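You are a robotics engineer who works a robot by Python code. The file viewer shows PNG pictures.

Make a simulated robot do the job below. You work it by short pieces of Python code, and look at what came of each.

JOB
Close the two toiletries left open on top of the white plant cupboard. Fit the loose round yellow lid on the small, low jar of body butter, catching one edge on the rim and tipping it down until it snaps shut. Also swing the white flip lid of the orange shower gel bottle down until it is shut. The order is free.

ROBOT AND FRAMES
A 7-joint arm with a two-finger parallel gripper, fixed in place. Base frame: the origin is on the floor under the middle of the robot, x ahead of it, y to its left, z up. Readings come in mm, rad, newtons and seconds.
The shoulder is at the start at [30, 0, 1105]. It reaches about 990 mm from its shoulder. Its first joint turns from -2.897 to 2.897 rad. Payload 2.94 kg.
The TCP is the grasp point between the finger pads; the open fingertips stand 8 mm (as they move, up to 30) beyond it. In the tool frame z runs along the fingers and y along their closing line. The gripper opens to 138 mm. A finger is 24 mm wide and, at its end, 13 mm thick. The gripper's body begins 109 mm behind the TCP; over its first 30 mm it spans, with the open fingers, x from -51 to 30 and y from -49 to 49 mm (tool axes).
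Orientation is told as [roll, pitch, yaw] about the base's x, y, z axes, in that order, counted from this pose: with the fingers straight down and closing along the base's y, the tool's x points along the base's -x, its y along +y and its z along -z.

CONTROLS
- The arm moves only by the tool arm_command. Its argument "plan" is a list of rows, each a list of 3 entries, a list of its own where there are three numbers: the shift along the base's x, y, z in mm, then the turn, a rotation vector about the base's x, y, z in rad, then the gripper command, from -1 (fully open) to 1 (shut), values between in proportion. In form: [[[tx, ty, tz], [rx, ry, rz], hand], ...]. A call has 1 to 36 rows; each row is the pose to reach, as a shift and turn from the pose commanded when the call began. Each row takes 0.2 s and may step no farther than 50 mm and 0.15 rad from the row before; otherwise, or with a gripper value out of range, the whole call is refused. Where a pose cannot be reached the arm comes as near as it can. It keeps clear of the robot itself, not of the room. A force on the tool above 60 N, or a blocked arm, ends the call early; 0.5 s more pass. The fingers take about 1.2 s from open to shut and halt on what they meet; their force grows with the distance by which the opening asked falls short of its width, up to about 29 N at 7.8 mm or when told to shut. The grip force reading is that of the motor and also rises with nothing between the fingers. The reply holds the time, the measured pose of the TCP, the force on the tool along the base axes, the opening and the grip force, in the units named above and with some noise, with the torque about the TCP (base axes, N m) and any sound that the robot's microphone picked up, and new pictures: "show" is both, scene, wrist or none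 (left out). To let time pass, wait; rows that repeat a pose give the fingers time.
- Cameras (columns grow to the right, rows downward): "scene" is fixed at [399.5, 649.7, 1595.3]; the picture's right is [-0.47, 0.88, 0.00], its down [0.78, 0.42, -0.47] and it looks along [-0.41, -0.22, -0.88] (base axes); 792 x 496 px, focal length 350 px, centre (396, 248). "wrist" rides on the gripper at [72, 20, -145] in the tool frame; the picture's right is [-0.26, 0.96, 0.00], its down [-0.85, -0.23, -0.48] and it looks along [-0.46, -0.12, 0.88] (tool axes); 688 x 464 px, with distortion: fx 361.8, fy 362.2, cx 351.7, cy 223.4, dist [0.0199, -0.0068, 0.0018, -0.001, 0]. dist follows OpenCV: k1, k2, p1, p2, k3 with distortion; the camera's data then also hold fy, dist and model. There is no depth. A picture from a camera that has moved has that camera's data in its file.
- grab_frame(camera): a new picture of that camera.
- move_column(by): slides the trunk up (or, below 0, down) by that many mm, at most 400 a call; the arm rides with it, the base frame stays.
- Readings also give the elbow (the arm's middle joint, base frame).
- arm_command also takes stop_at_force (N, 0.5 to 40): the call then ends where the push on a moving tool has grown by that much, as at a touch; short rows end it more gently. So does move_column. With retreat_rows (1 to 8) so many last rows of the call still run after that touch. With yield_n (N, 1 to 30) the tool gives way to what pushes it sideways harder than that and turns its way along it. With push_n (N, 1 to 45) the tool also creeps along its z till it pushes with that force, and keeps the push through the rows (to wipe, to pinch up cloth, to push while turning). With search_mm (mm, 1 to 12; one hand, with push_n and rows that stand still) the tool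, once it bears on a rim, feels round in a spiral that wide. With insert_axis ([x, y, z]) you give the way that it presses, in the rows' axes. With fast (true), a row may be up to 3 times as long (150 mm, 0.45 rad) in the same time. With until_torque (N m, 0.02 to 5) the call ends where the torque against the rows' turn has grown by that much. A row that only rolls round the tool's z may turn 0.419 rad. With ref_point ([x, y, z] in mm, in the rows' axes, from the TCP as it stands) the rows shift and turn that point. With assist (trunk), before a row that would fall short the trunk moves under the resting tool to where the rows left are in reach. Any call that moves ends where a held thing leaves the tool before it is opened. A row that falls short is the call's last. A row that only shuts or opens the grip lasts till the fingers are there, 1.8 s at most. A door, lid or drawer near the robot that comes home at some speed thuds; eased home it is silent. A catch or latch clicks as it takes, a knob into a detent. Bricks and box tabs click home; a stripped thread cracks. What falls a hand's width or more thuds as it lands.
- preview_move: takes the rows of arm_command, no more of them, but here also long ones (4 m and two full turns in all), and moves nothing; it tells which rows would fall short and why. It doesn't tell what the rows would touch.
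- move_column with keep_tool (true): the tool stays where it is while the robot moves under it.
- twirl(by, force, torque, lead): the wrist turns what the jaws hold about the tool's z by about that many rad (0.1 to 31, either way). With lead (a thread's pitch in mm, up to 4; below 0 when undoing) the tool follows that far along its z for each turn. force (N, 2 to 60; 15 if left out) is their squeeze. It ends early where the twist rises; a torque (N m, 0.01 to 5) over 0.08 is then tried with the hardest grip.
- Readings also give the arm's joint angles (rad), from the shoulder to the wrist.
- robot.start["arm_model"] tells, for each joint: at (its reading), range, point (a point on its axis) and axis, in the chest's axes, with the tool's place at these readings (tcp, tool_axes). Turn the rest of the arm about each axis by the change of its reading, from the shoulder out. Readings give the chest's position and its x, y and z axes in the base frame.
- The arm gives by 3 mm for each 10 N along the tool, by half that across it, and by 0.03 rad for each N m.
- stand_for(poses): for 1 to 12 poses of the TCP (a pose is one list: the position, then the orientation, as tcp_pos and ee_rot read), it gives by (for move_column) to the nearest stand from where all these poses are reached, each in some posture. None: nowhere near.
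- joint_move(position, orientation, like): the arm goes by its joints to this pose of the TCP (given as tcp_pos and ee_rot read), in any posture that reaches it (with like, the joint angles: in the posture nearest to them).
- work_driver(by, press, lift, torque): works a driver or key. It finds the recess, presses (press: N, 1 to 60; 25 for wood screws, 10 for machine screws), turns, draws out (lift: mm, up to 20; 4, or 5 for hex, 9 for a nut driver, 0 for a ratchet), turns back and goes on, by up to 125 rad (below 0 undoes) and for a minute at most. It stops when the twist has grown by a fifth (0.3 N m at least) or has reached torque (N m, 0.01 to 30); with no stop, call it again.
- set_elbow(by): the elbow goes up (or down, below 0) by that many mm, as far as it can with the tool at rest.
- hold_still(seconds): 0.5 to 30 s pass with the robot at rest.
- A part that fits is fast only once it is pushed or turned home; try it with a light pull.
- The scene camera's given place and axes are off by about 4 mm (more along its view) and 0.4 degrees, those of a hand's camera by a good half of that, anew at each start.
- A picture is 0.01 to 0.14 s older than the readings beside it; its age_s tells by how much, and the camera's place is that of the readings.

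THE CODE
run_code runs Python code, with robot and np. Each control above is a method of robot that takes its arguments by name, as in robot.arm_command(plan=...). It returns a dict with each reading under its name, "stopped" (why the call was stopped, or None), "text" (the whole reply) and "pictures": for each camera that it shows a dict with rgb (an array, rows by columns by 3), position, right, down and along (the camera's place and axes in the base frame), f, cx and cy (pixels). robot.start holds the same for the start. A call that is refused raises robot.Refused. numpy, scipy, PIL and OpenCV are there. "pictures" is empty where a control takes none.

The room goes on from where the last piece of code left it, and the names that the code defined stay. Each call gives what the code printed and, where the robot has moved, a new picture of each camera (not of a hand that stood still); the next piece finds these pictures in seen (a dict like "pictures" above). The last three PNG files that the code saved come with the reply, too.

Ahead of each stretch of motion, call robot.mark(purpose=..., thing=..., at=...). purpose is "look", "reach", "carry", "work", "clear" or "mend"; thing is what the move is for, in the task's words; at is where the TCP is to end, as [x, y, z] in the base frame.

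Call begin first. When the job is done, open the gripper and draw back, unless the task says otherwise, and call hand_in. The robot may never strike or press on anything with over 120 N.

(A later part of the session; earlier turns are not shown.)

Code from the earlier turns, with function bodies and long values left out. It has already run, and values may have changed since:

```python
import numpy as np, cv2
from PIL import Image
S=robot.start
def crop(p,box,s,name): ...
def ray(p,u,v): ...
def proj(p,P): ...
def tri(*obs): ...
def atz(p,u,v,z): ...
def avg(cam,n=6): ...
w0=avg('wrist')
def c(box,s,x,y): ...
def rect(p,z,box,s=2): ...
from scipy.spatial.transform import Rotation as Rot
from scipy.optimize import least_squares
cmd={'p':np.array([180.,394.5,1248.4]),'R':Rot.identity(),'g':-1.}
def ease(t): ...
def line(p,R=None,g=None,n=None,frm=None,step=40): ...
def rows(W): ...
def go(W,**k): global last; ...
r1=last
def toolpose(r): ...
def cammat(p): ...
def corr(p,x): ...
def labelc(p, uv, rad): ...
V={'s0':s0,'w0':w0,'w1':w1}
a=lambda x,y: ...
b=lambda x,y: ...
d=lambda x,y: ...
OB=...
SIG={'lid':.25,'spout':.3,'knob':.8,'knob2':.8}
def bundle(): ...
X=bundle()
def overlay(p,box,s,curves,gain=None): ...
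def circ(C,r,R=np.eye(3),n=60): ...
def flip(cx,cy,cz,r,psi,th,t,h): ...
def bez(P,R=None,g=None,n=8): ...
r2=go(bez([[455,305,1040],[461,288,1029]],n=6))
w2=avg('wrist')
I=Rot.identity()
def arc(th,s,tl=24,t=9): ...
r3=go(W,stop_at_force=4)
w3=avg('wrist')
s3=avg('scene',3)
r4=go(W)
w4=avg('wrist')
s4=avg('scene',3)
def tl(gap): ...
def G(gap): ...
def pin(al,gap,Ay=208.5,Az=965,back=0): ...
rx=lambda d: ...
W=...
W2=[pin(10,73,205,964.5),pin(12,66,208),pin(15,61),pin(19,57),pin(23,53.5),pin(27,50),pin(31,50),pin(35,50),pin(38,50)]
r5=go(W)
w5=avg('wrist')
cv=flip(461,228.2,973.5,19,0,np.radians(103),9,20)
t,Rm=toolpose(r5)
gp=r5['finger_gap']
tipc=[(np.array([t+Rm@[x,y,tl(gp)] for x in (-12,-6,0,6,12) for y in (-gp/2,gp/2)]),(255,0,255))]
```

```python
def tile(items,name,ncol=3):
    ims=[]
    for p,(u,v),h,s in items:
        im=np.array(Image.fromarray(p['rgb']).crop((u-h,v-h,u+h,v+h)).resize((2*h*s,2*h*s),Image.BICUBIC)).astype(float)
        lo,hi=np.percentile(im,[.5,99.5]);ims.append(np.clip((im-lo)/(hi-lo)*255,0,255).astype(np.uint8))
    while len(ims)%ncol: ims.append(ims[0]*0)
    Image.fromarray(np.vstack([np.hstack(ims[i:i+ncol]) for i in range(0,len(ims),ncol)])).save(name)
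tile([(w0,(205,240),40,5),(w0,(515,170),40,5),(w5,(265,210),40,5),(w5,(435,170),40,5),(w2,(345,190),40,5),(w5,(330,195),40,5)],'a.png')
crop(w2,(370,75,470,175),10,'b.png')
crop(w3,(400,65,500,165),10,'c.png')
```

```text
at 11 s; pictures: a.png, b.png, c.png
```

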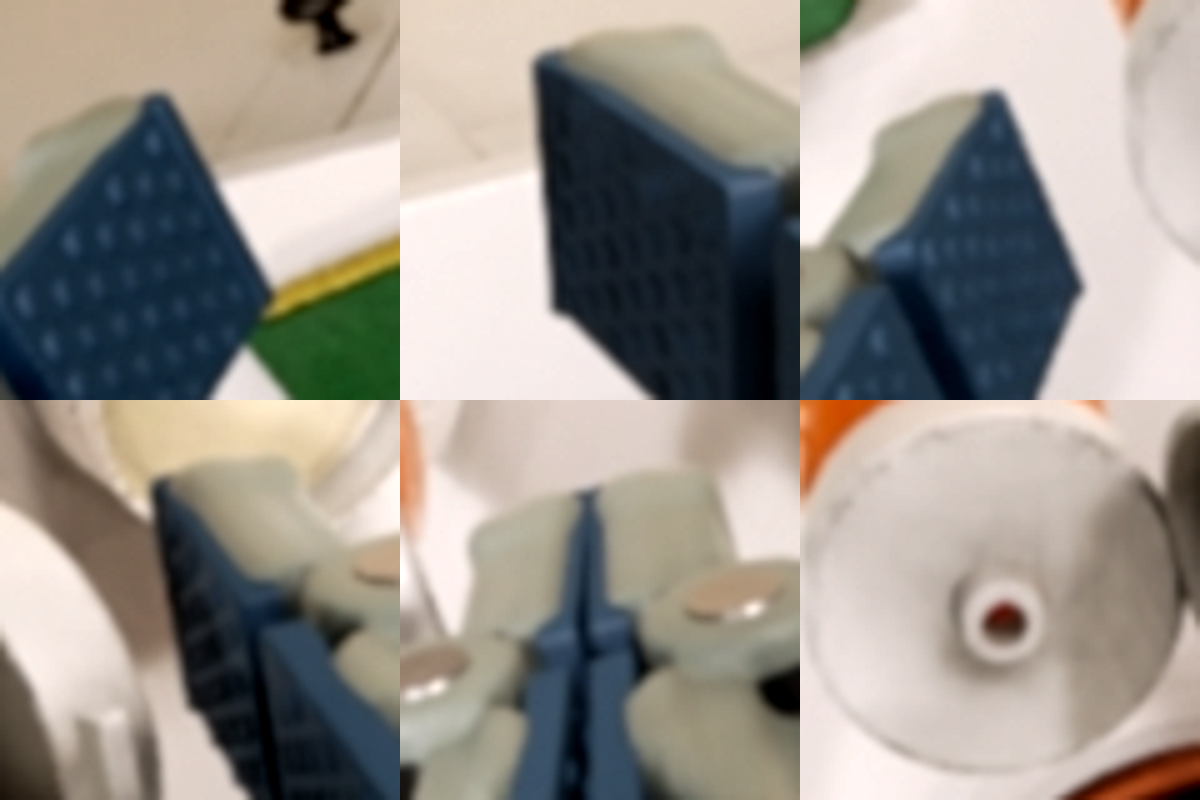

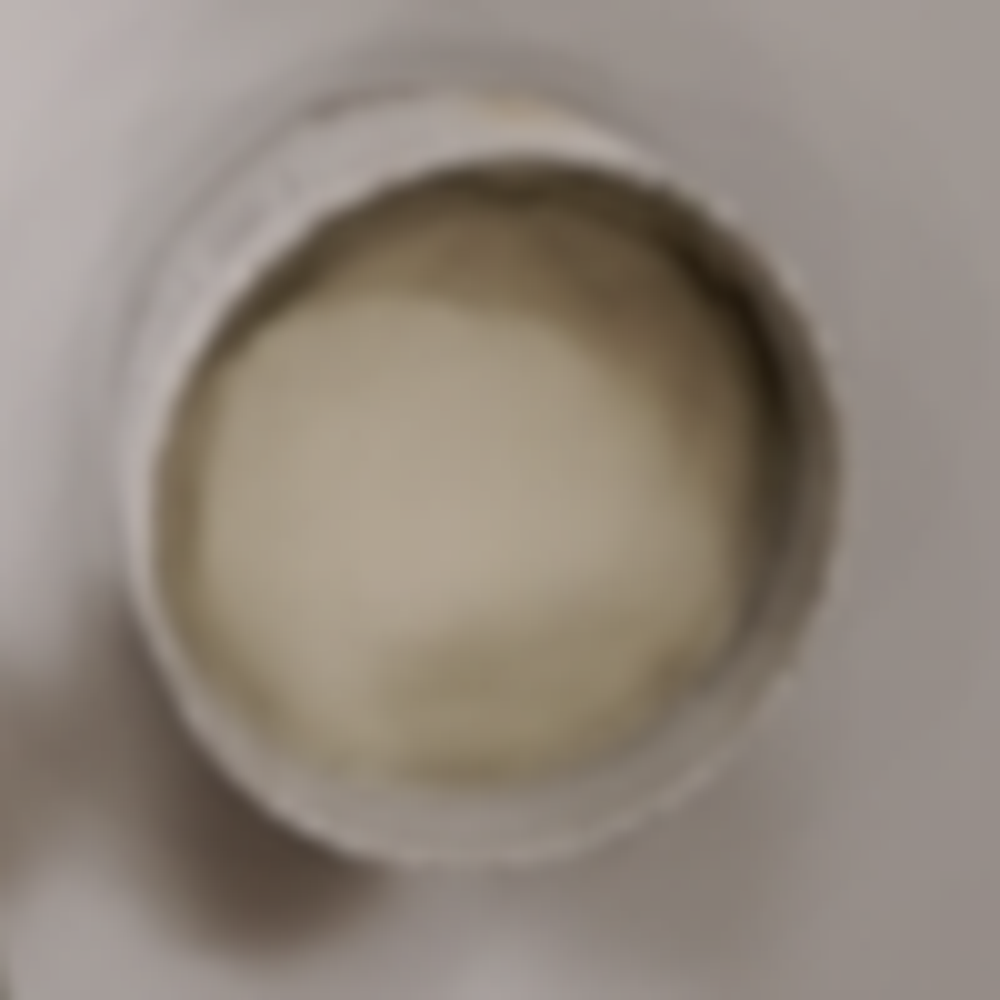

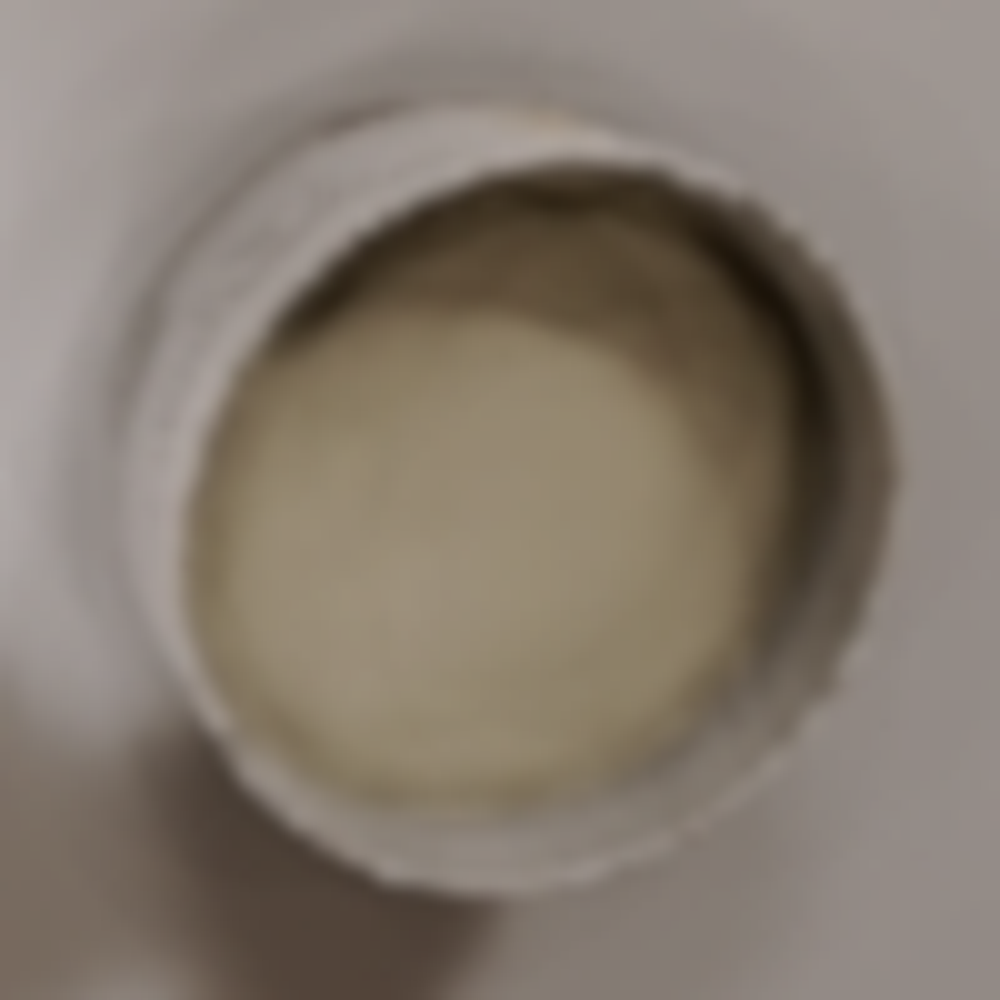

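```python
V.update(w2=w2,w3=w3,w4=w4,w5=w5)
RD={'w0':S,'w1':r1,'w2':r2,'w3':r3,'w4':r4,'w5':r5}
OB['spout'].update(w2=c((180,40),5,366,770),w4=c((180,40),5,380,767),w5=c((220,80),5,554,596))
def T(cen,col,row,x,y): return c((cen[0]-40,cen[1]-40),5,x-400*col,y-400*row)
# view, reading, x sign, y, tip length index, pixel
PAD=[('w0',S,1,-69,0,T((205,240),0,0,163,91)),('w0',S,-1,-69,0,T((205,240),0,0,275,298)),('w0',S,1,69,0,T((515,170),1,0,534,58)),('w0',S,-1,69,0,T((515,170),1,0,552,310)),
 ('w5',r5,1,-40,1,T((265,210),2,0,1001,89)),('w5',r5,-1,-40,1,T((265,210),2,0,1085,288)),('w5',r5,1,40,1,T((435,170),0,1,152,481)),('w5',r5,-1,40,1,T((435,170),0,1,188,708)),
 ('w2',r2,1,0,2,T((345,190),1,1,587,487))]
STIP=[(r1,(12,12),c((130,280),10,697,430)),(r1,(-12,12),c((130,280),10,585,568)),(r2,(12,12),c((130,300),10,590,515)),(r2,(-12,12),c((130,300),10,490,655))]
JR={'w2':[c((370,75),10,*q) for q in [(520,160),(400,183),(300,245),(215,350),(165,460),(155,550),(640,175),(740,245),(810,345),(838,460),(180,660)]],
    'w3':[c((400,65),10,*q) for q in [(570,163),(450,190),(340,262),(250,365),(198,480),(186,580),(690,185),(800,255),(865,355),(893,470),(210,690)]]}
JO={'w2':[c((370,75),10,*q) for q in [(480,868),(350,850),(230,780),(150,660),(620,838),(740,750)]],
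    'w3':[c((400,65),10,*q) for q in [(490,897),(380,880),(260,802),(190,705),(640,862),(770,770)]],
    's0':[c((135,315),9,*q) for q in [(945,570),(765,750),(800,848),(880,892),(795,672),(865,603),(1040,612),(1072,700),(1040,800),(965,870)]],
    'w1':[c((230,110),7,*q) for q in [(945,330),(1347,320),(1160,525),(1290,460),(1300,185),(975,215)]]}
def bundle2():
    names=list(OB);X0=[tri(*[(V[k],*uv) for k,uv in OB[n].items()])[0] for n in names];wk=[k for k in V if k[0]=='w'];o=22;o2=o+3*len(names)
    def res(z):
        x=z[:12];TL=z[12:15];hw=z[15];jc=z[16:19];ri,ro=z[19:21];C={'s0':corr(V['s0'],x)}
        r=list(x/np.array([3,3,6,.005,.005,.005,1.7,1.7,2.5,.003,.003,.003]))+[(TL[0]-8)/1.5,(TL[1]-28)/4,(TL[2]-24)/4,(hw-11.5)/1,z[21]/.7,(ro-ri-1.5)/.7]
        for i,k in enumerate(wk):
            e=z[o2+6*i:o2+6*i+6];xx=x.copy();xx[6:]+=e;C[k]=corr(V[k],xx);r+=list(e/np.array([.3,.3,.3,.001,.001,.001]))
        for i,n in enumerate(names):
            for k,uv in OB[n].items(): r+=list((proj(C[k],z[o+3*i:o+3+3*i])[0]-uv)/SIG.get(n,.6))
        for k,rd,sx,y,ti,uv in PAD:
            t,Rm=toolpose(rd);r+=list((proj(corr(V[k],x),t+Rm@[sx*hw,y+np.sign(y)*z[21],TL[ti]])[0]-uv)/.7)
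        for rd,xy,uv in STIP:
            t,Rm=toolpose(rd);r+=list((proj(C['s0'],t+Rm@[*xy,TL[2]-1])[0]-uv)/.8)
        for D,rr in ((JR,ri),(JO,ro)):
            for k,U in D.items():
                for uv in U: r.append((np.linalg.norm(atz(C[k],*uv,jc[2])-jc)-rr)/(1.2 if k=='s0' else .6))
        return np.array(r)
    f=least_squares(res,np.r_[np.zeros(12),8,28,24,12,490,340,835,31,33,0,np.ravel(X0),np.zeros(6*len(wk))],x_scale='jac',loss='soft_l1',f_scale=2);sd=np.sqrt(np.diag(np.linalg.inv(f.jac.T@f.jac)))
    print('x',f.x[:22],'\nsd',sd[:22],'\nres',f.fun.round(1))
    for i,n in enumerate(names): print(n,f.x[o+3*i:o+3+3*i].round(1),sd[o+3*i:o+3+3*i].round(1))
    return f.x[:12]
X=bundle2()
```

```text
x [  2.808   1.648   7.084   0.001   0.002  -0.001   0.225   1.257   3.07   -0.002   0.004  -0.      7.164  25.969  24.559  11.878 483.459 345.953
 846.402  30.312  32.625   0.411] 
sd [2.017 1.991 2.583 0.003 0.003 0.003 0.411 0.649 1.416 0.002 0.002 0.002 1.19  1.305 1.424 0.154 0.711 0.548 1.949 0.226 0.218 0.381] 
res [ 0.9  0.5  1.2  0.2  0.5 -0.3  0.1  0.7  1.2 -0.7  1.4 -0.  -0.6 -0.5  0.1  0.4  0.6  1.2 -0.2  0.4 -0.1 -0.9 -0.4 -0.1  1.4 -0.6  0.4  0.5  1.8
  0.6 -0.2  0.3 -0.7 -0.   0.3  0.2 -1.2 -0.5  0.2  0.5 -1.4 -0.5  0.3  1.2  0.2 -0.8  0.2 -0.2 -0.2 -0.3 -0.   0.2 -0.1  0.   0.1  0.1 -0.1  0.2
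 -0.  -0.1  1.5  0.  -0.   0.3  0.6 -0.4 -0.7  0.2  0.2  0.6 -0.1 -0.2  0.3  0.7  0.1  0.5 -0.4 -0.3 -1.7 -0.2  0.4 -0.7 -0.5 -0.2 -0.4 -0.1  0.5
 -0.2  0.2 -0.6  0.  -0.2  0.1  0.4  0.2 -0.1 -0.   0.1  2.5  0.1  1.6 -0.3  1.1  0.3  1.   0.3 -1.  -0.4 -1.2  0.1 -1.1  0.4 -0.2 -0.5 -4.1 -0.2
 -0.1  0.4 -0.4  1.   0.3 -0.3 -0.5 -0.9 -0.2  0.1 -0.3 -1.  -0.1  0.3  0.3 -0.7 -0.7 -0.4  0.2  0.4  0.1 -0.7 -0.7 -0.1  0.3 -0.   0.1  0.4  1.5
  0.3 -0.5 -0.3  0.3  0.5 -0.1 -1.   0.6  0.5 -0.4 -0.   0.3 -0.6 -0.   0.2 -1.  -0.3 -0.6 -1.3 -0.4 -0.  -0.2 -0.4 -0.2 -0.4  0.7  0.4  1.5  2.8]
lid [409.2 471.5 805.5] [0.8 0.8 2. ]
spout [460.  230.6 979.4] [0.5 0.4 1.4]
sp1 [487.6  74.3 831.3] [1.6 2.4 3.9]
sp2 [426.7  70.2 842.2] [1.7 6.2 9.1]
sp3 [413.  148.6 825.8] [1.1 1.7 3.6]
knob [364.1 322.  663.6] [1.3 1.3 5.2]
knob2 [365.2  64.9 663.3] [ 1.4  8.5 17. ]
at 11 s; pictures: none, as the robot has not moved
```

```python
def pin2(al,gap,Ay=210.5,back=0):
    p,R,g=pin(al,gap,Ay,963.8,back);p[0]=460.6;return p,R,g
W2=[pin2(10,74,206.5),pin2(11,68,209.5),pin2(13,63.5),pin2(16,60),pin2(19,56.5),pin2(23,53.3),pin2(27,50),pin2(31,50),pin2(35,50),pin2(38,50)]
robot.mark(purpose='work',thing='white flip lid of the orange shower gel bottle',at=list(W2[-1][0]))
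r6=go(W2,stop_at_force=5)
w6=avg('wrist');s6=avg('scene',3)
cv=flip(460,230.6,975,19,0,np.radians(60),9,20)
Image.fromarray(overlay(corr(w6,X),(220,80,480,300),5,cv)).save('a.png')
Image.fromarray(overlay(corr(s6,X),(130,300,230,390),10,cv)).save('b.png')
```

```text
time_s: 13.4
tcp_pos: [461.4, 212.9, 1002.4]
ee_rot: [0.666, -0.001, 0.004]
ft_force: [-0.2, 0.0, -0.2]
wrist_torque: [-0.03, 0.03, -0.02]
finger_gap: 50.4
finger_force: 0.1
joint angles: [0.047, 0.353, 0.176, 1.974, 0.794, 0.911, -0.419]
elbow: [186.9, 1.5, 1428.9]
joints allow a turn about the tool's z of: [3.491, -4.189]
trunk travel left (down, up): [-325.0, 129.0]
chest position: [0.6, -0.6, 1104.0]
chest axes: [[1.0, 0.0, -0.0001], [0.0, 1.0, -0.0002], [0.0001, 0.0002, 1.0]]
at 13 s; pictures: scene, wrist, a.png, b.png
```

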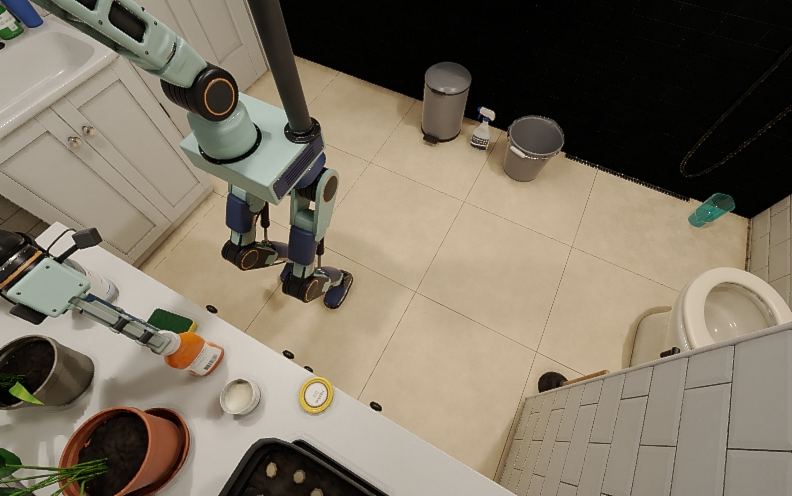

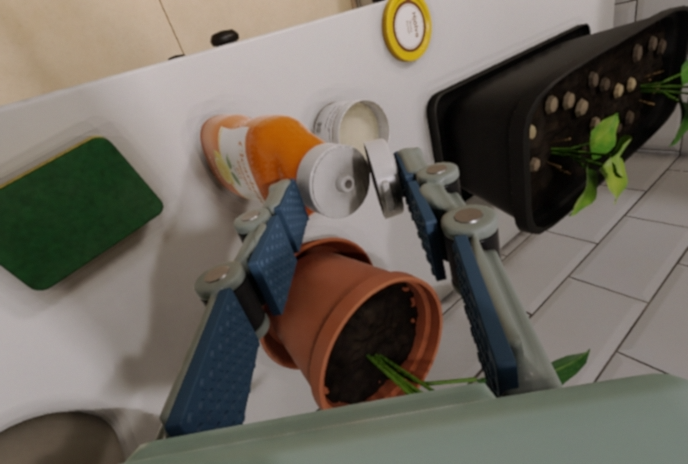

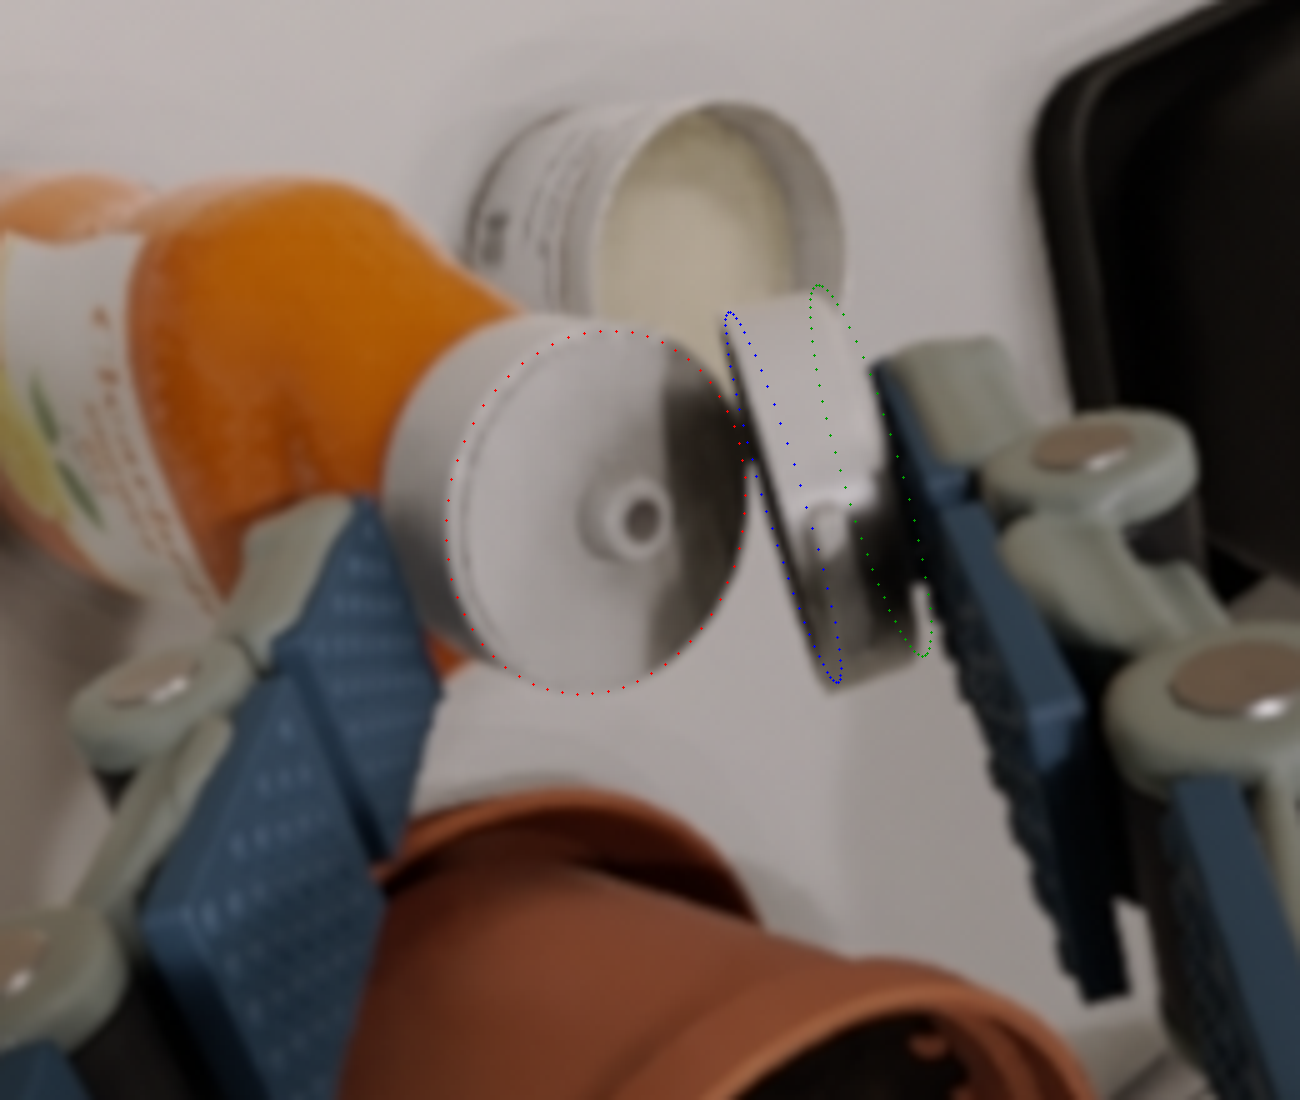

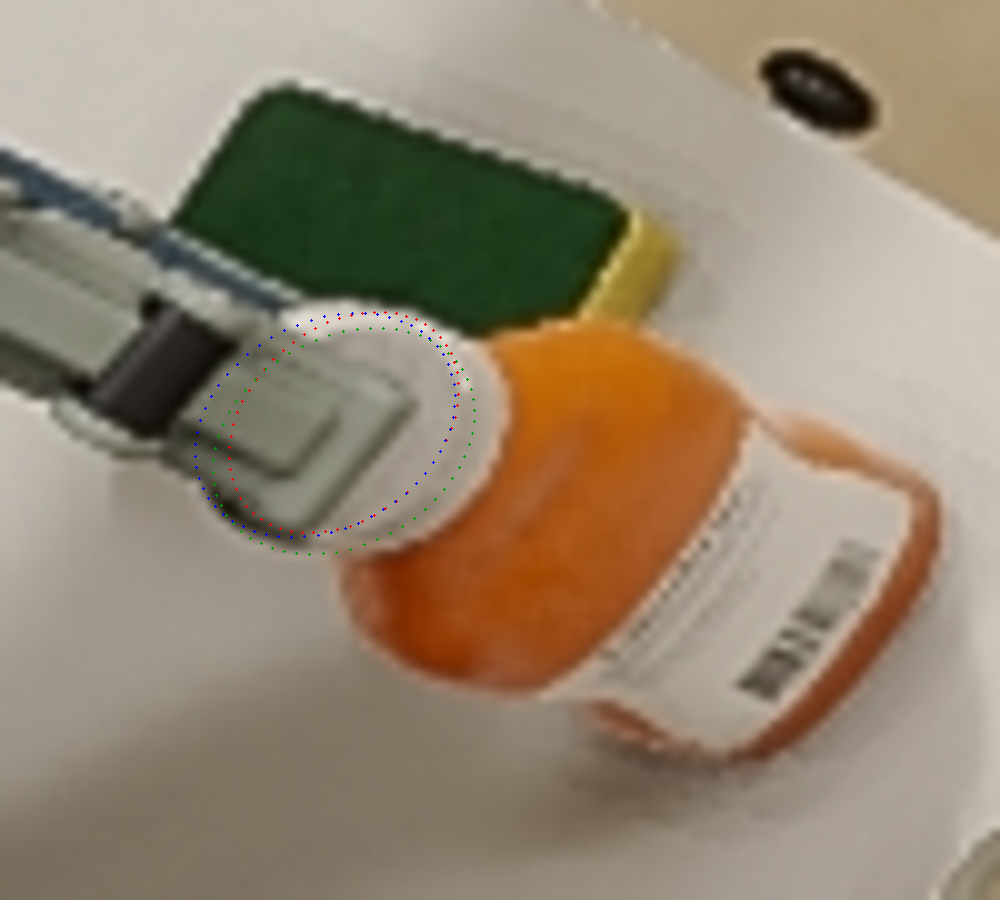

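```python
P=lambda y,z:np.array([460.3,y,z])
W=[pin2(38,50,back=6),pin2(37,50,back=20),(P(196,1037),rx(32),G(42)),(P(206,1046),rx(25),G(24)),(P(220,1050),rx(17),G(5)),(P(233,1050),rx(10),1),(P(243,1047),rx(4),1),(P(247.5,1043),rx(0),1)]
print([w[0].round(1) for w in W])
robot.mark(purpose='reach',thing='top edge of the white flip lid',at=list(W[-1][0]))
r7=go(W)
w7=avg('wrist');s7=avg('scene',3)
cv=flip(460,230.6,975,19,0,np.radians(60),9,20)
Image.fromarray(overlay(corr(w7,X),(220,80,480,300),5,cv)).save('a.png')
Image.fromarray(overlay(corr(s7,X),(130,300,230,390),10,cv)).save('b.png')
```

```text
[array([ 460.6,  209.7, 1007.6]), array([ 460.6,  202.1, 1018.8]), array([ 460.3,  196. , 1037. ]), array([ 460.3,  206. , 1046. ]), array([ 460.3,  220. , 1050. ]), array([ 460.3,  233. , 1050. ]), array([ 460.3,  243. , 1047. ]), array([ 460.3,  247.5, 1043. ])]
time_s: 15.4
tcp_pos: [460.7, 245.1, 1043.4]
ee_rot: [-0.001, -0.002, 0.002]
ft_force: [0.3, 0.8, 1.3]
wrist_torque: [-0.01, 0.0, 0.0]
finger_gap: 0.0
finger_force: 20.8
joint angles: [-0.443, 0.375, 0.098, 1.62, -0.038, 1.15, 0.548]
elbow: [176.3, 73.3, 1429.3]
joints allow a turn about the tool's z of: [2.618, -4.363]
trunk travel left (down, up): [-325.0, 129.0]
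chest position: [0.4, -0.8, 1104.0]
chest axes: [[1.0, 0.0, 0.0001], [0.0, 1.0, 0.0001], [-0.0001, -0.0001, 1.0]]
at 15 s; pictures: scene, wrist, a.png, b.png
```

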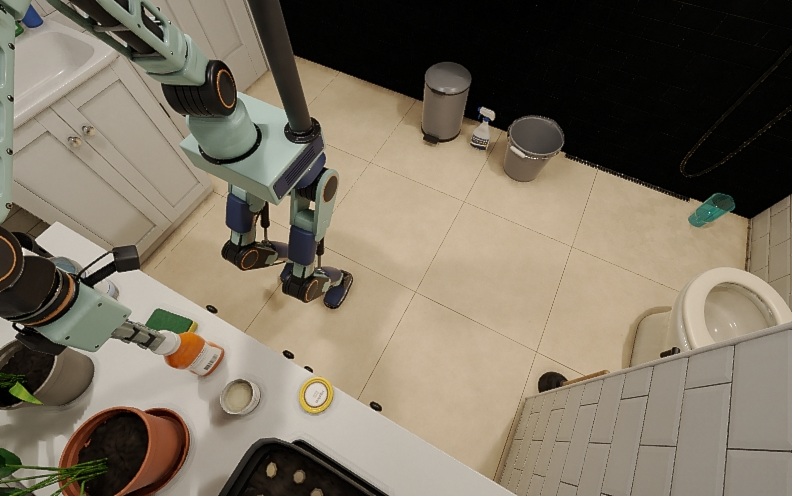

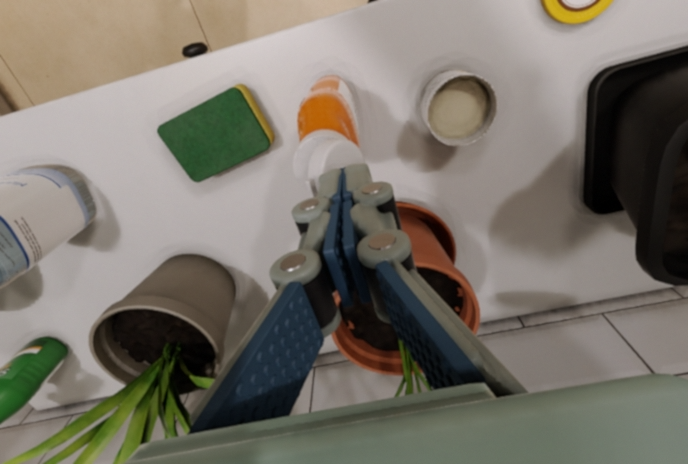

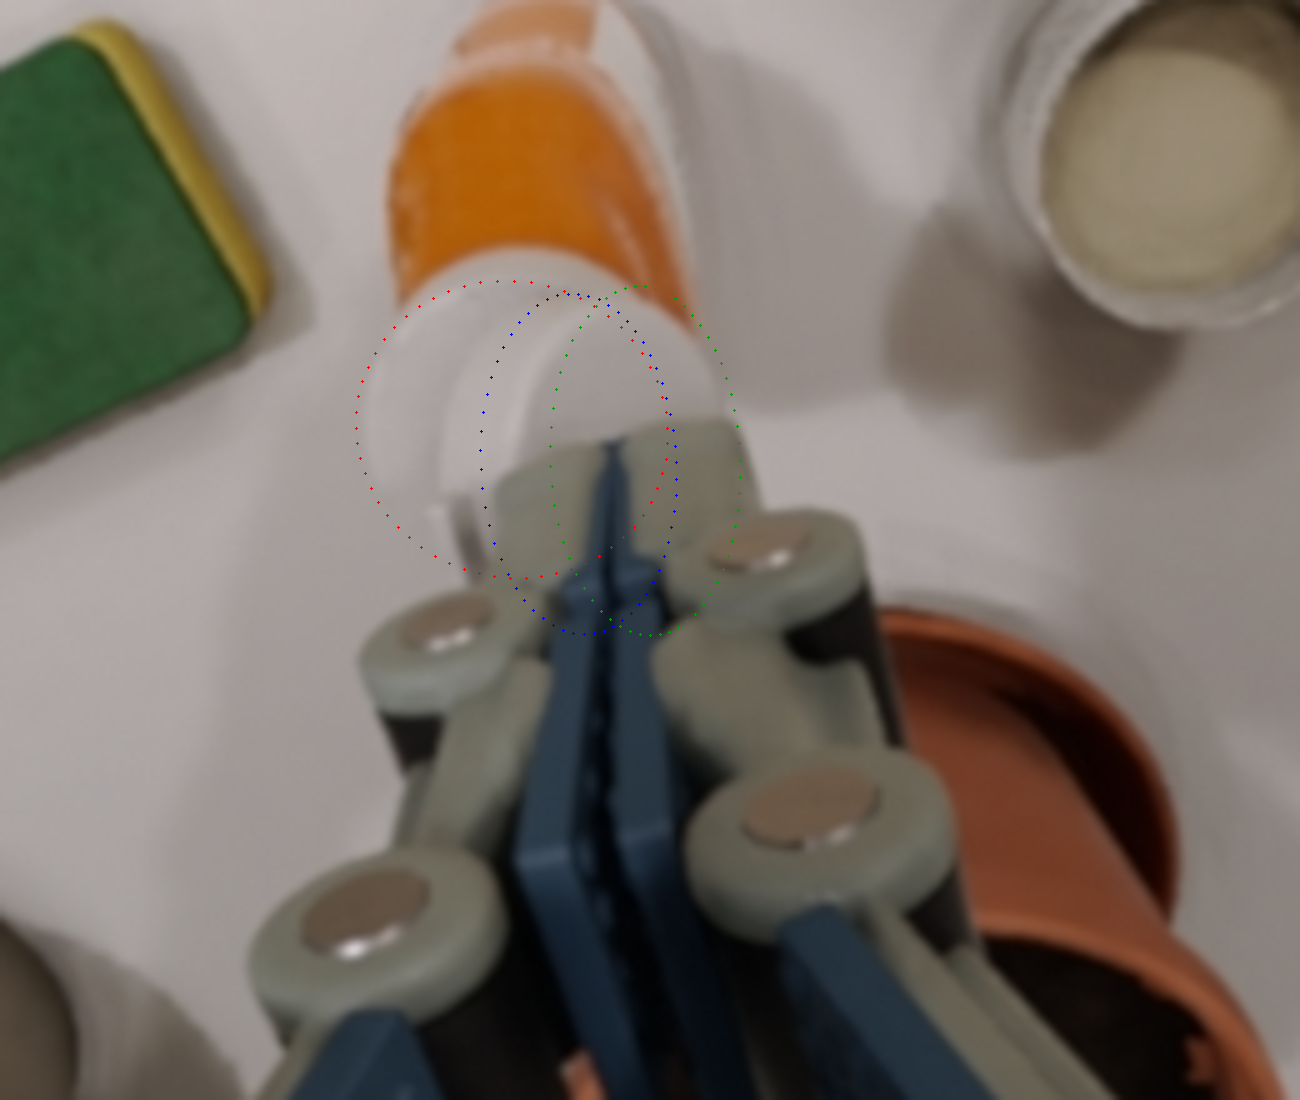

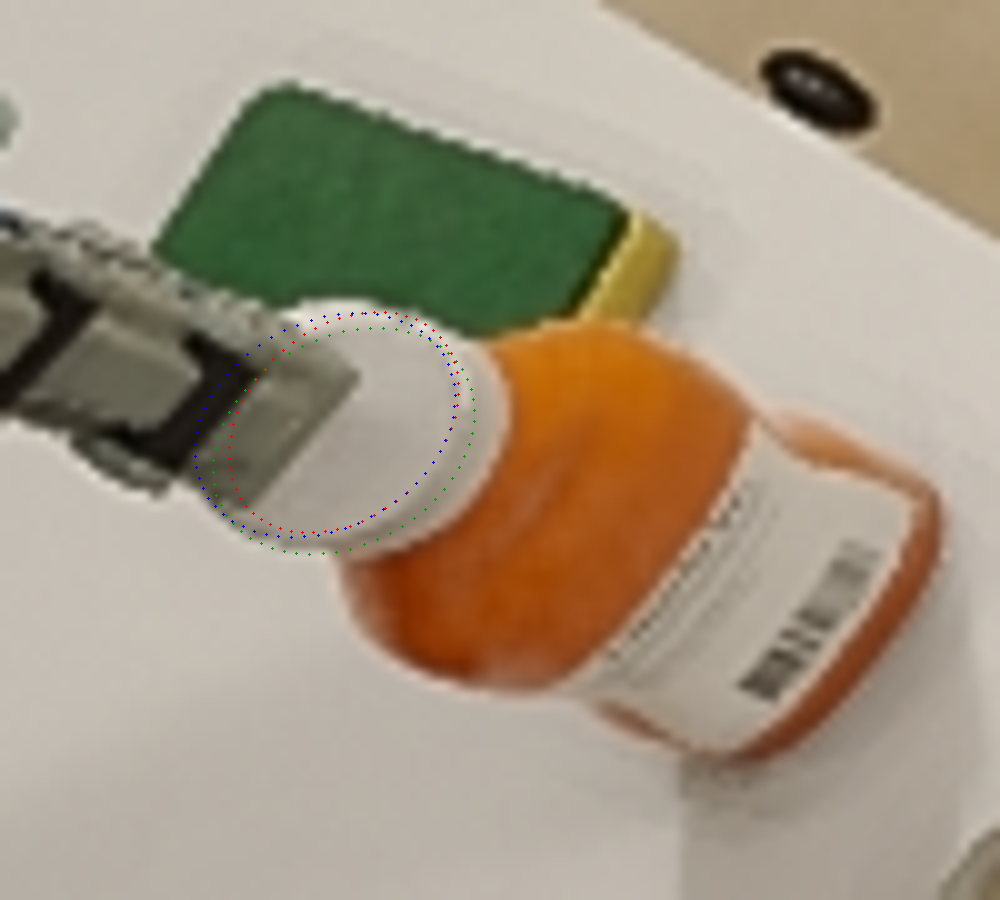

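```python
path=[(242,1015),(240,1011.5),(236.3,1008.9),(232.5,1005.7),(230.5,1002),(231,997.5),(232.5,993),(234,989.5),(235,987),(235,985.3),(235,983.8),(235,982.4),(235,981),(235,979.7),(235,978.4),(235,977.2)]
W=[(P(y+2.2,z+24.5),I,1) for y,z in path]
robot.mark(purpose='work',thing='white flip lid of the orange shower gel bottle',at=[460.3,235,1008])
r8=go(W,stop_at_force=16)
w8=avg('wrist');s8=avg('scene',3)
cv=flip(460,230.6,975,19,0,np.radians(0),9,20)
Image.fromarray(overlay(corr(w8,X),(250,70,430,250),6,cv)).save('a.png')
Image.fromarray(overlay(corr(s8,X),(130,300,230,390),10,cv)).save('b.png')
```

```text
time_s: 19.2
tcp_pos: [460.2, 235.5, 1010.5]
ee_rot: [0.001, -0.002, 0.002]
ft_force: [-0.3, 0.1, 2.9]
wrist_torque: [0.04, 0.03, -0.01]
finger_gap: 0.0
finger_force: 23.3
joint angles: [-0.428, 0.393, 0.093, 1.689, -0.038, 1.059, 0.531]
elbow: [184.9, 72.7, 1423.1]
joints allow a turn about the tool's z of: [3.316, -4.363]
trunk travel left (down, up): [-325.0, 129.0]
chest position: [0.3, -0.8, 1103.9]
chest axes: [[1.0, 0.0, 0.0002], [0.0, 1.0, 0.0001], [-0.0002, -0.0001, 1.0]]
heard: click
stopped in row 16: the force on the tool changed by as much as was asked; the commanded pose now lies on the row's line, as far along as the tool got
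at 19 s; pictures: scene, wrist, a.png, b.png
```

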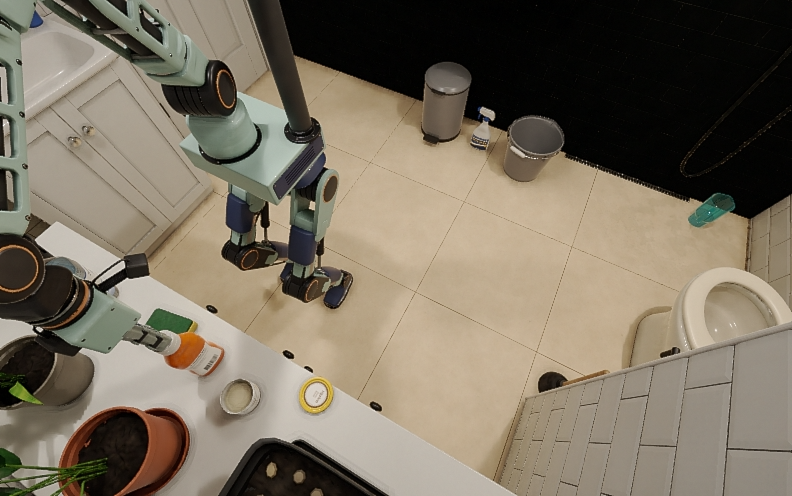

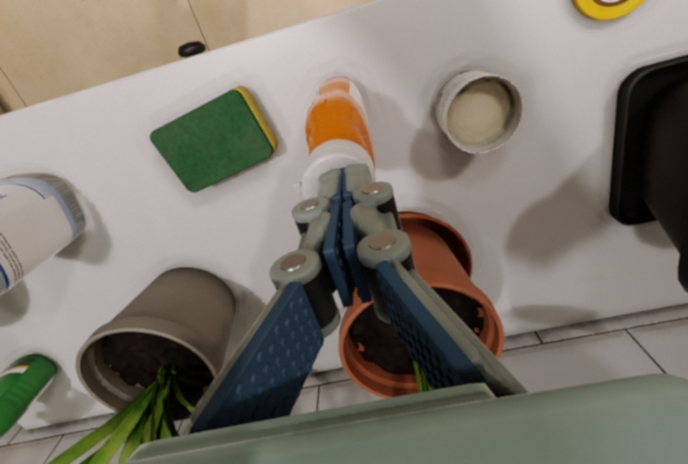

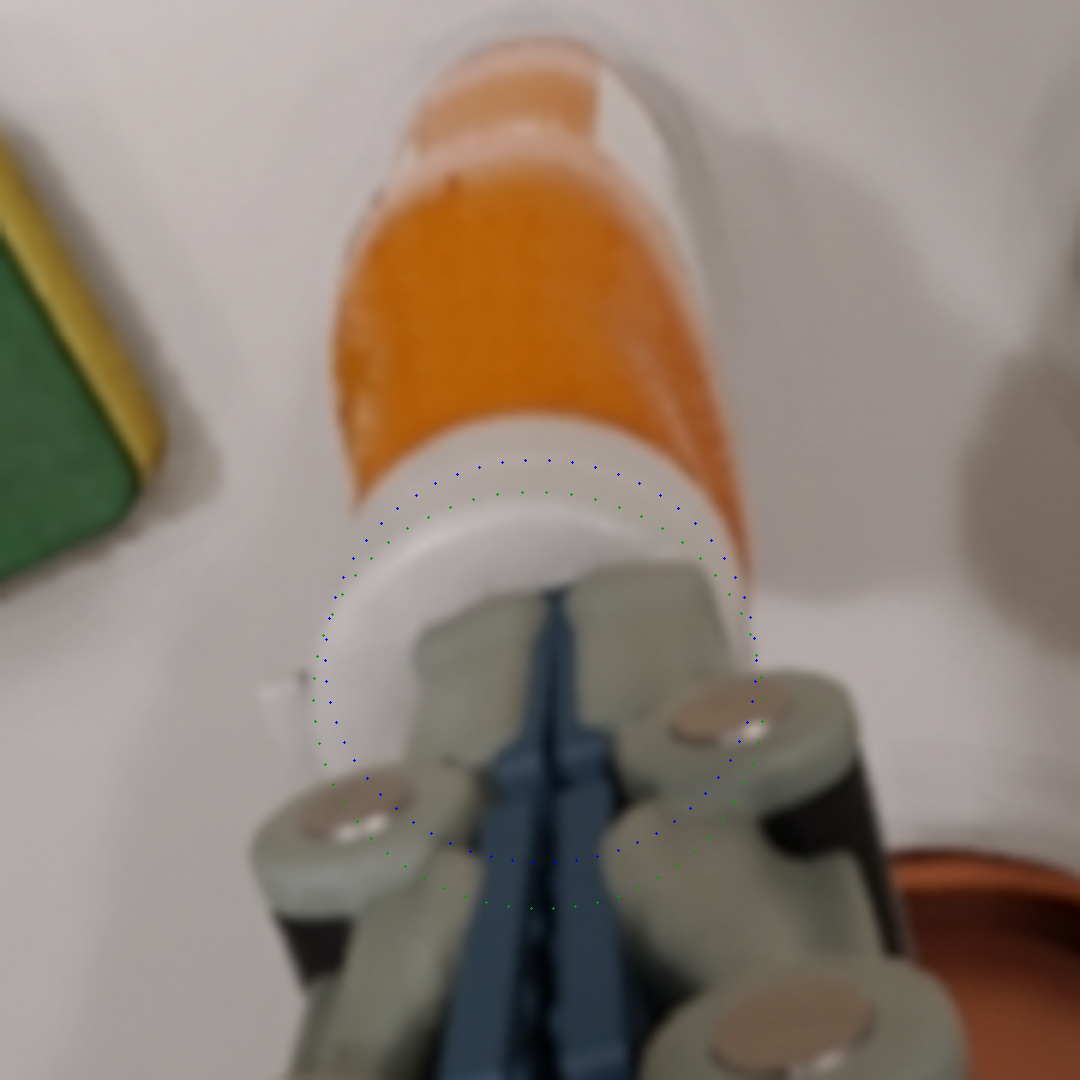

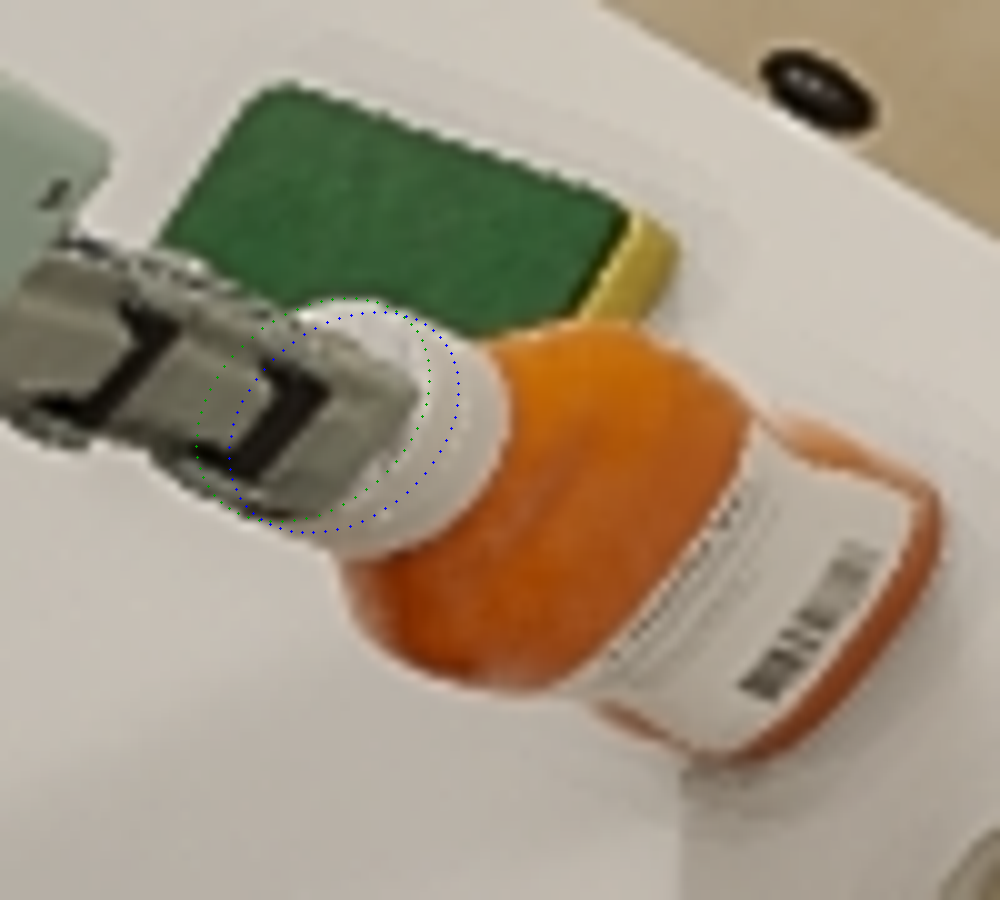

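```python
cmd.update(p=np.array([460.3,237.2,1010.0]),R=I,g=1.)
V.update(w6=w6,w7=w7,w8=w8)
def edgefit(p,cen,rad,span,chan,sign,angs=None,dz=0):
    # edge points on a level circle, as pixels
    g=chan(p['rgb'].astype(np.float32));out=[]
    for a in (np.linspace(0,2*np.pi,48,endpoint=False) if angs is None else np.radians(angs)):
        rr=np.arange(rad-span,rad+span,.1);Q=np.array(cen)+np.outer(rr,[np.cos(a),np.sin(a),0]);u=proj(p,Q).astype(np.float32)
        if u[:,1].min()<1 or u[:,0].min()<1 or u[:,0].max()>g.shape[1]-2: continue
        v=cv2.remap(g,u[None,:,0].copy(),u[None,:,1].copy(),cv2.INTER_CUBIC)[0]
        from scipy.ndimage import gaussian_filter1d as gf
        dv=gf(v,5,order=1)*sign if sign else -gf(v,3);out.append(u[np.argmax(dv)])
    return np.array(out)
yel=lambda im:(im[...,0]+im[...,1])/2-im[...,2]
C={k:corr(p,X) for k,p in V.items()}
LP={k:edgefit(C[k],[409.2,471.5,805.5],24,4,lambda im:im[...,1],0) for k in C}
print({k:len(v) for k,v in LP.items()})
f=least_squares(lambda z:np.array([np.linalg.norm(atz(C[k],*uv,z[2])-z[:3])-z[3] for k in LP for uv in LP[k]]),[409,471,805,24],loss='soft_l1',f_scale=.5);print('label',f.x,np.std(f.fun))
lc=f.x[:3]
SP={k:edgefit(C[k],lc,35,7,yel,-1) for k in C}
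def silh(p,uv,cx,cy,z0,z1,r):
    return min(np.hypot(*(atz(p,*uv,z)[:2]-[cx,cy])) for z in np.linspace(z0,z1,5))-r
f=least_squares(lambda z:np.array([silh(C[k],uv,*z) for k in SP for uv in SP[k]]),[409,471,795,805,35],loss='soft_l1',f_scale=.5);print('outline',f.x,np.std(f.fun))
cv=[(circ([*f.x[:2],f.x[2]],f.x[4]),(255,0,0)),(circ([*f.x[:2],f.x[3]],f.x[4]),(0,0,255))]
cj=[(circ([483.5,346,846.4],32.5),(255,0,0)),(circ([483.5,346,796],32),(0,0,255))]
Image.fromarray(np.hstack([overlay(C['w6'],(370,0,450,80),8,cv),overlay(C['w1'],(448,12,528,92),8,cv)])).save('a.png')
Image.fromarray(np.hstack([overlay(C['w6'],(305,85,405,185),7,cj),overlay(C['w8'],(428,62,528,162),7,cj)])).save('b.png')
```

```text
{'s0': 48, 'w0': 48, 'w1': 48, 'w2': 19, 'w3': 11, 'w4': 19, 'w5': 16, 'w6': 42, 'w7': 9, 'w8': 0}
label [408.672 471.545 806.699  24.029] 0.7710202340561142
outline [408.834 471.684 800.875 806.543  34.374] 0.9043104235247226
at 19 s; pictures: a.png, b.png
```

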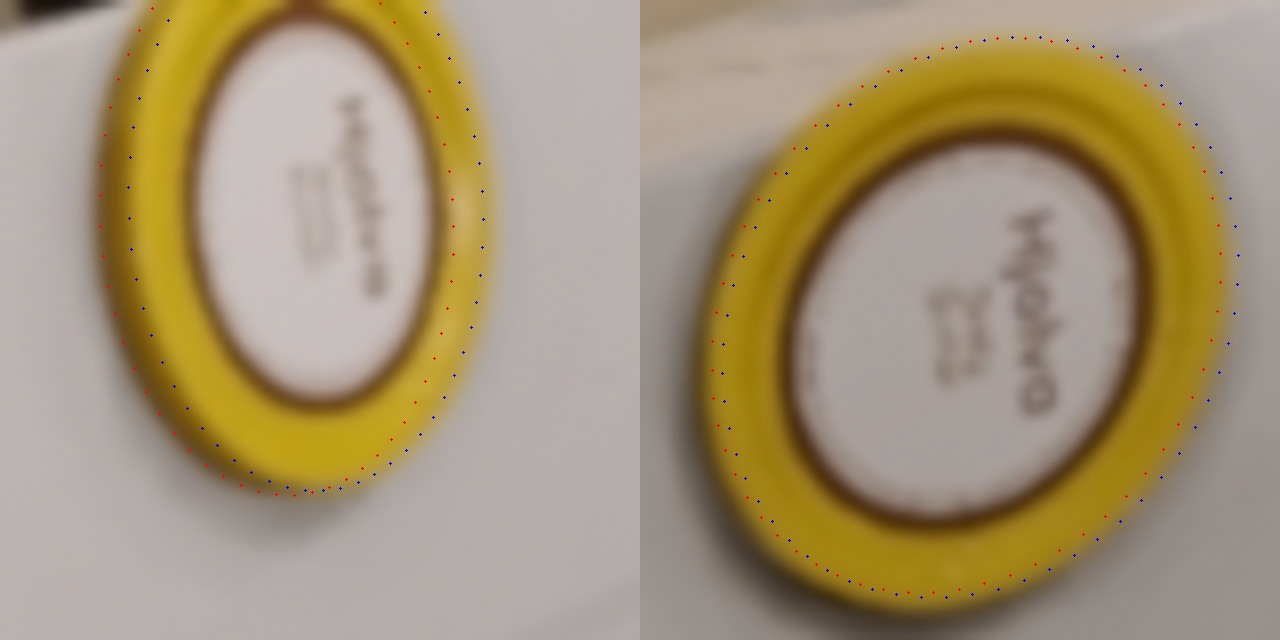

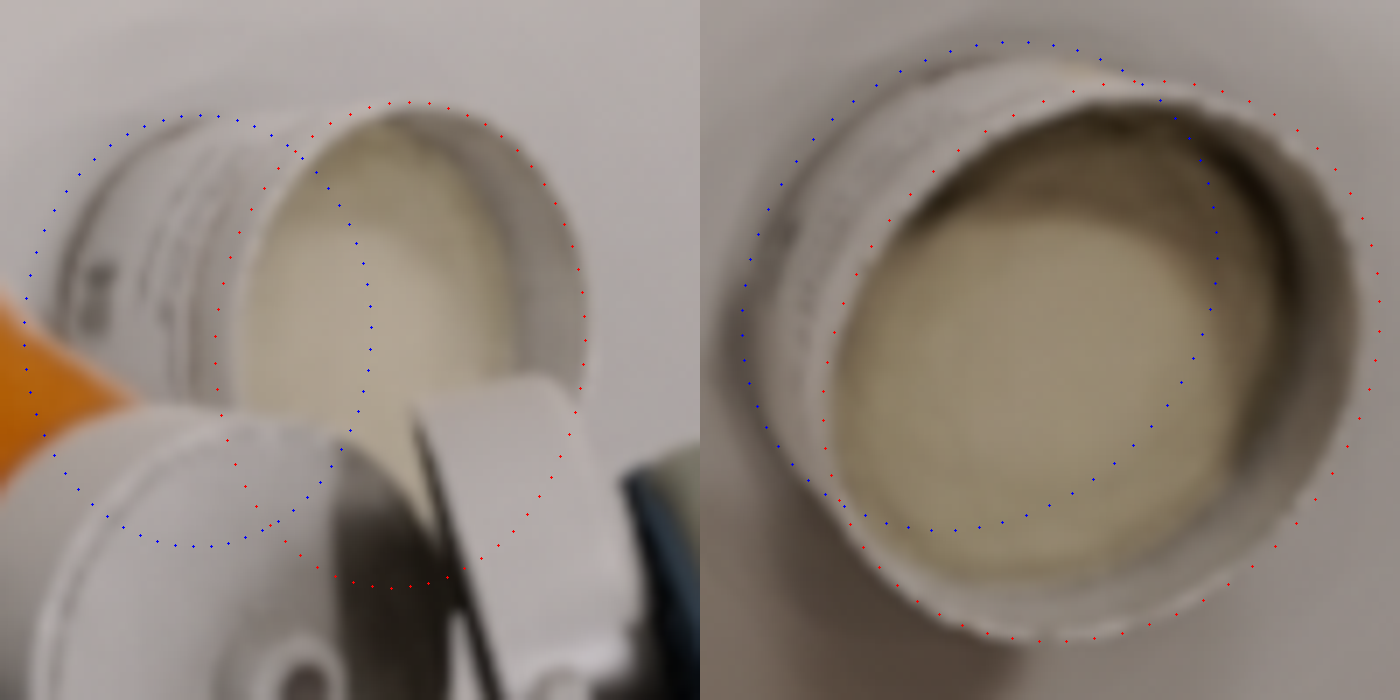

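```python
def bez2(Pts,R1,g0,g1,n,R0_=None,t0=0.15,t1=.7):
    Ra=cmd['R'] if R0_ is None else R0_;rv=(R1*Ra.inv()).as_rotvec();W=[]
    for i in range(1,n+1):
        t=ease(i/n);Q=[np.array(p,float) for p in Pts]
        while len(Q)>1: Q=[(1-t)*a+t*b for a,b in zip(Q,Q[1:])]
        W.append((Q[0],Rot.from_rotvec(rv*t)*Ra,g0+(g1-g0)*float(np.clip((i/n-t0)/(t1-t0),0,1))))
    return W
W=[(np.array([460.3,237.2,1017.]),I,1)]+bez2([[460.3,237.2,1019],[455,245,1075],[405,465,1010],[408.8,473,866]],I,1,G(86),15)
print(np.round([np.linalg.norm(a[0]-b[0]) for a,b in zip(W,W[1:])]))
print(robot.preview_move(plan=rows(W+[(np.array([408.8,473,826.]),I,G(86))]))['text'])
robot.mark(purpose='reach',thing='round yellow lid',at=[408.8,471.6,828])
r9=go(W)
w9=avg('wrist');s9=avg('scene',3)
cv=[(circ([408.8,471.6,800.5],34.4),(255,0,0)),(circ([408.8,471.6,806.7],24.1),(0,0,255))]
Image.fromarray(overlay(corr(w9,X),(220,60,480,280),5,cv)).save('a.png')
```

```text
[ 4.  6.  9. 14. 21. 28. 35. 38. 39. 38. 34. 29. 23. 15.  5.]
every row is in reach
time_s: 22.8
tcp_pos: [409.2, 471.8, 864.7]
ee_rot: [0.002, -0.004, -0.004]
ft_force: [-0.1, 0.4, -0.3]
wrist_torque: [0.04, 0.01, 0.01]
finger_gap: 86.1
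finger_force: 0.1
joint angles: [-0.819, 0.874, 0.126, 1.312, -0.119, 0.958, 0.97]
elbow: [230.5, 220.8, 1308.0]
joints allow a turn about the tool's z of: [2.618, -4.538]
trunk travel left (down, up): [-325.0, 129.0]
chest position: [0.5, -0.7, 1104.0]
chest axes: [[1.0, 0.0, 0.0], [0.0, 1.0, 0.0], [0.0, 0.0, 1.0]]
at 23 s; pictures: scene, wrist, a.png
```

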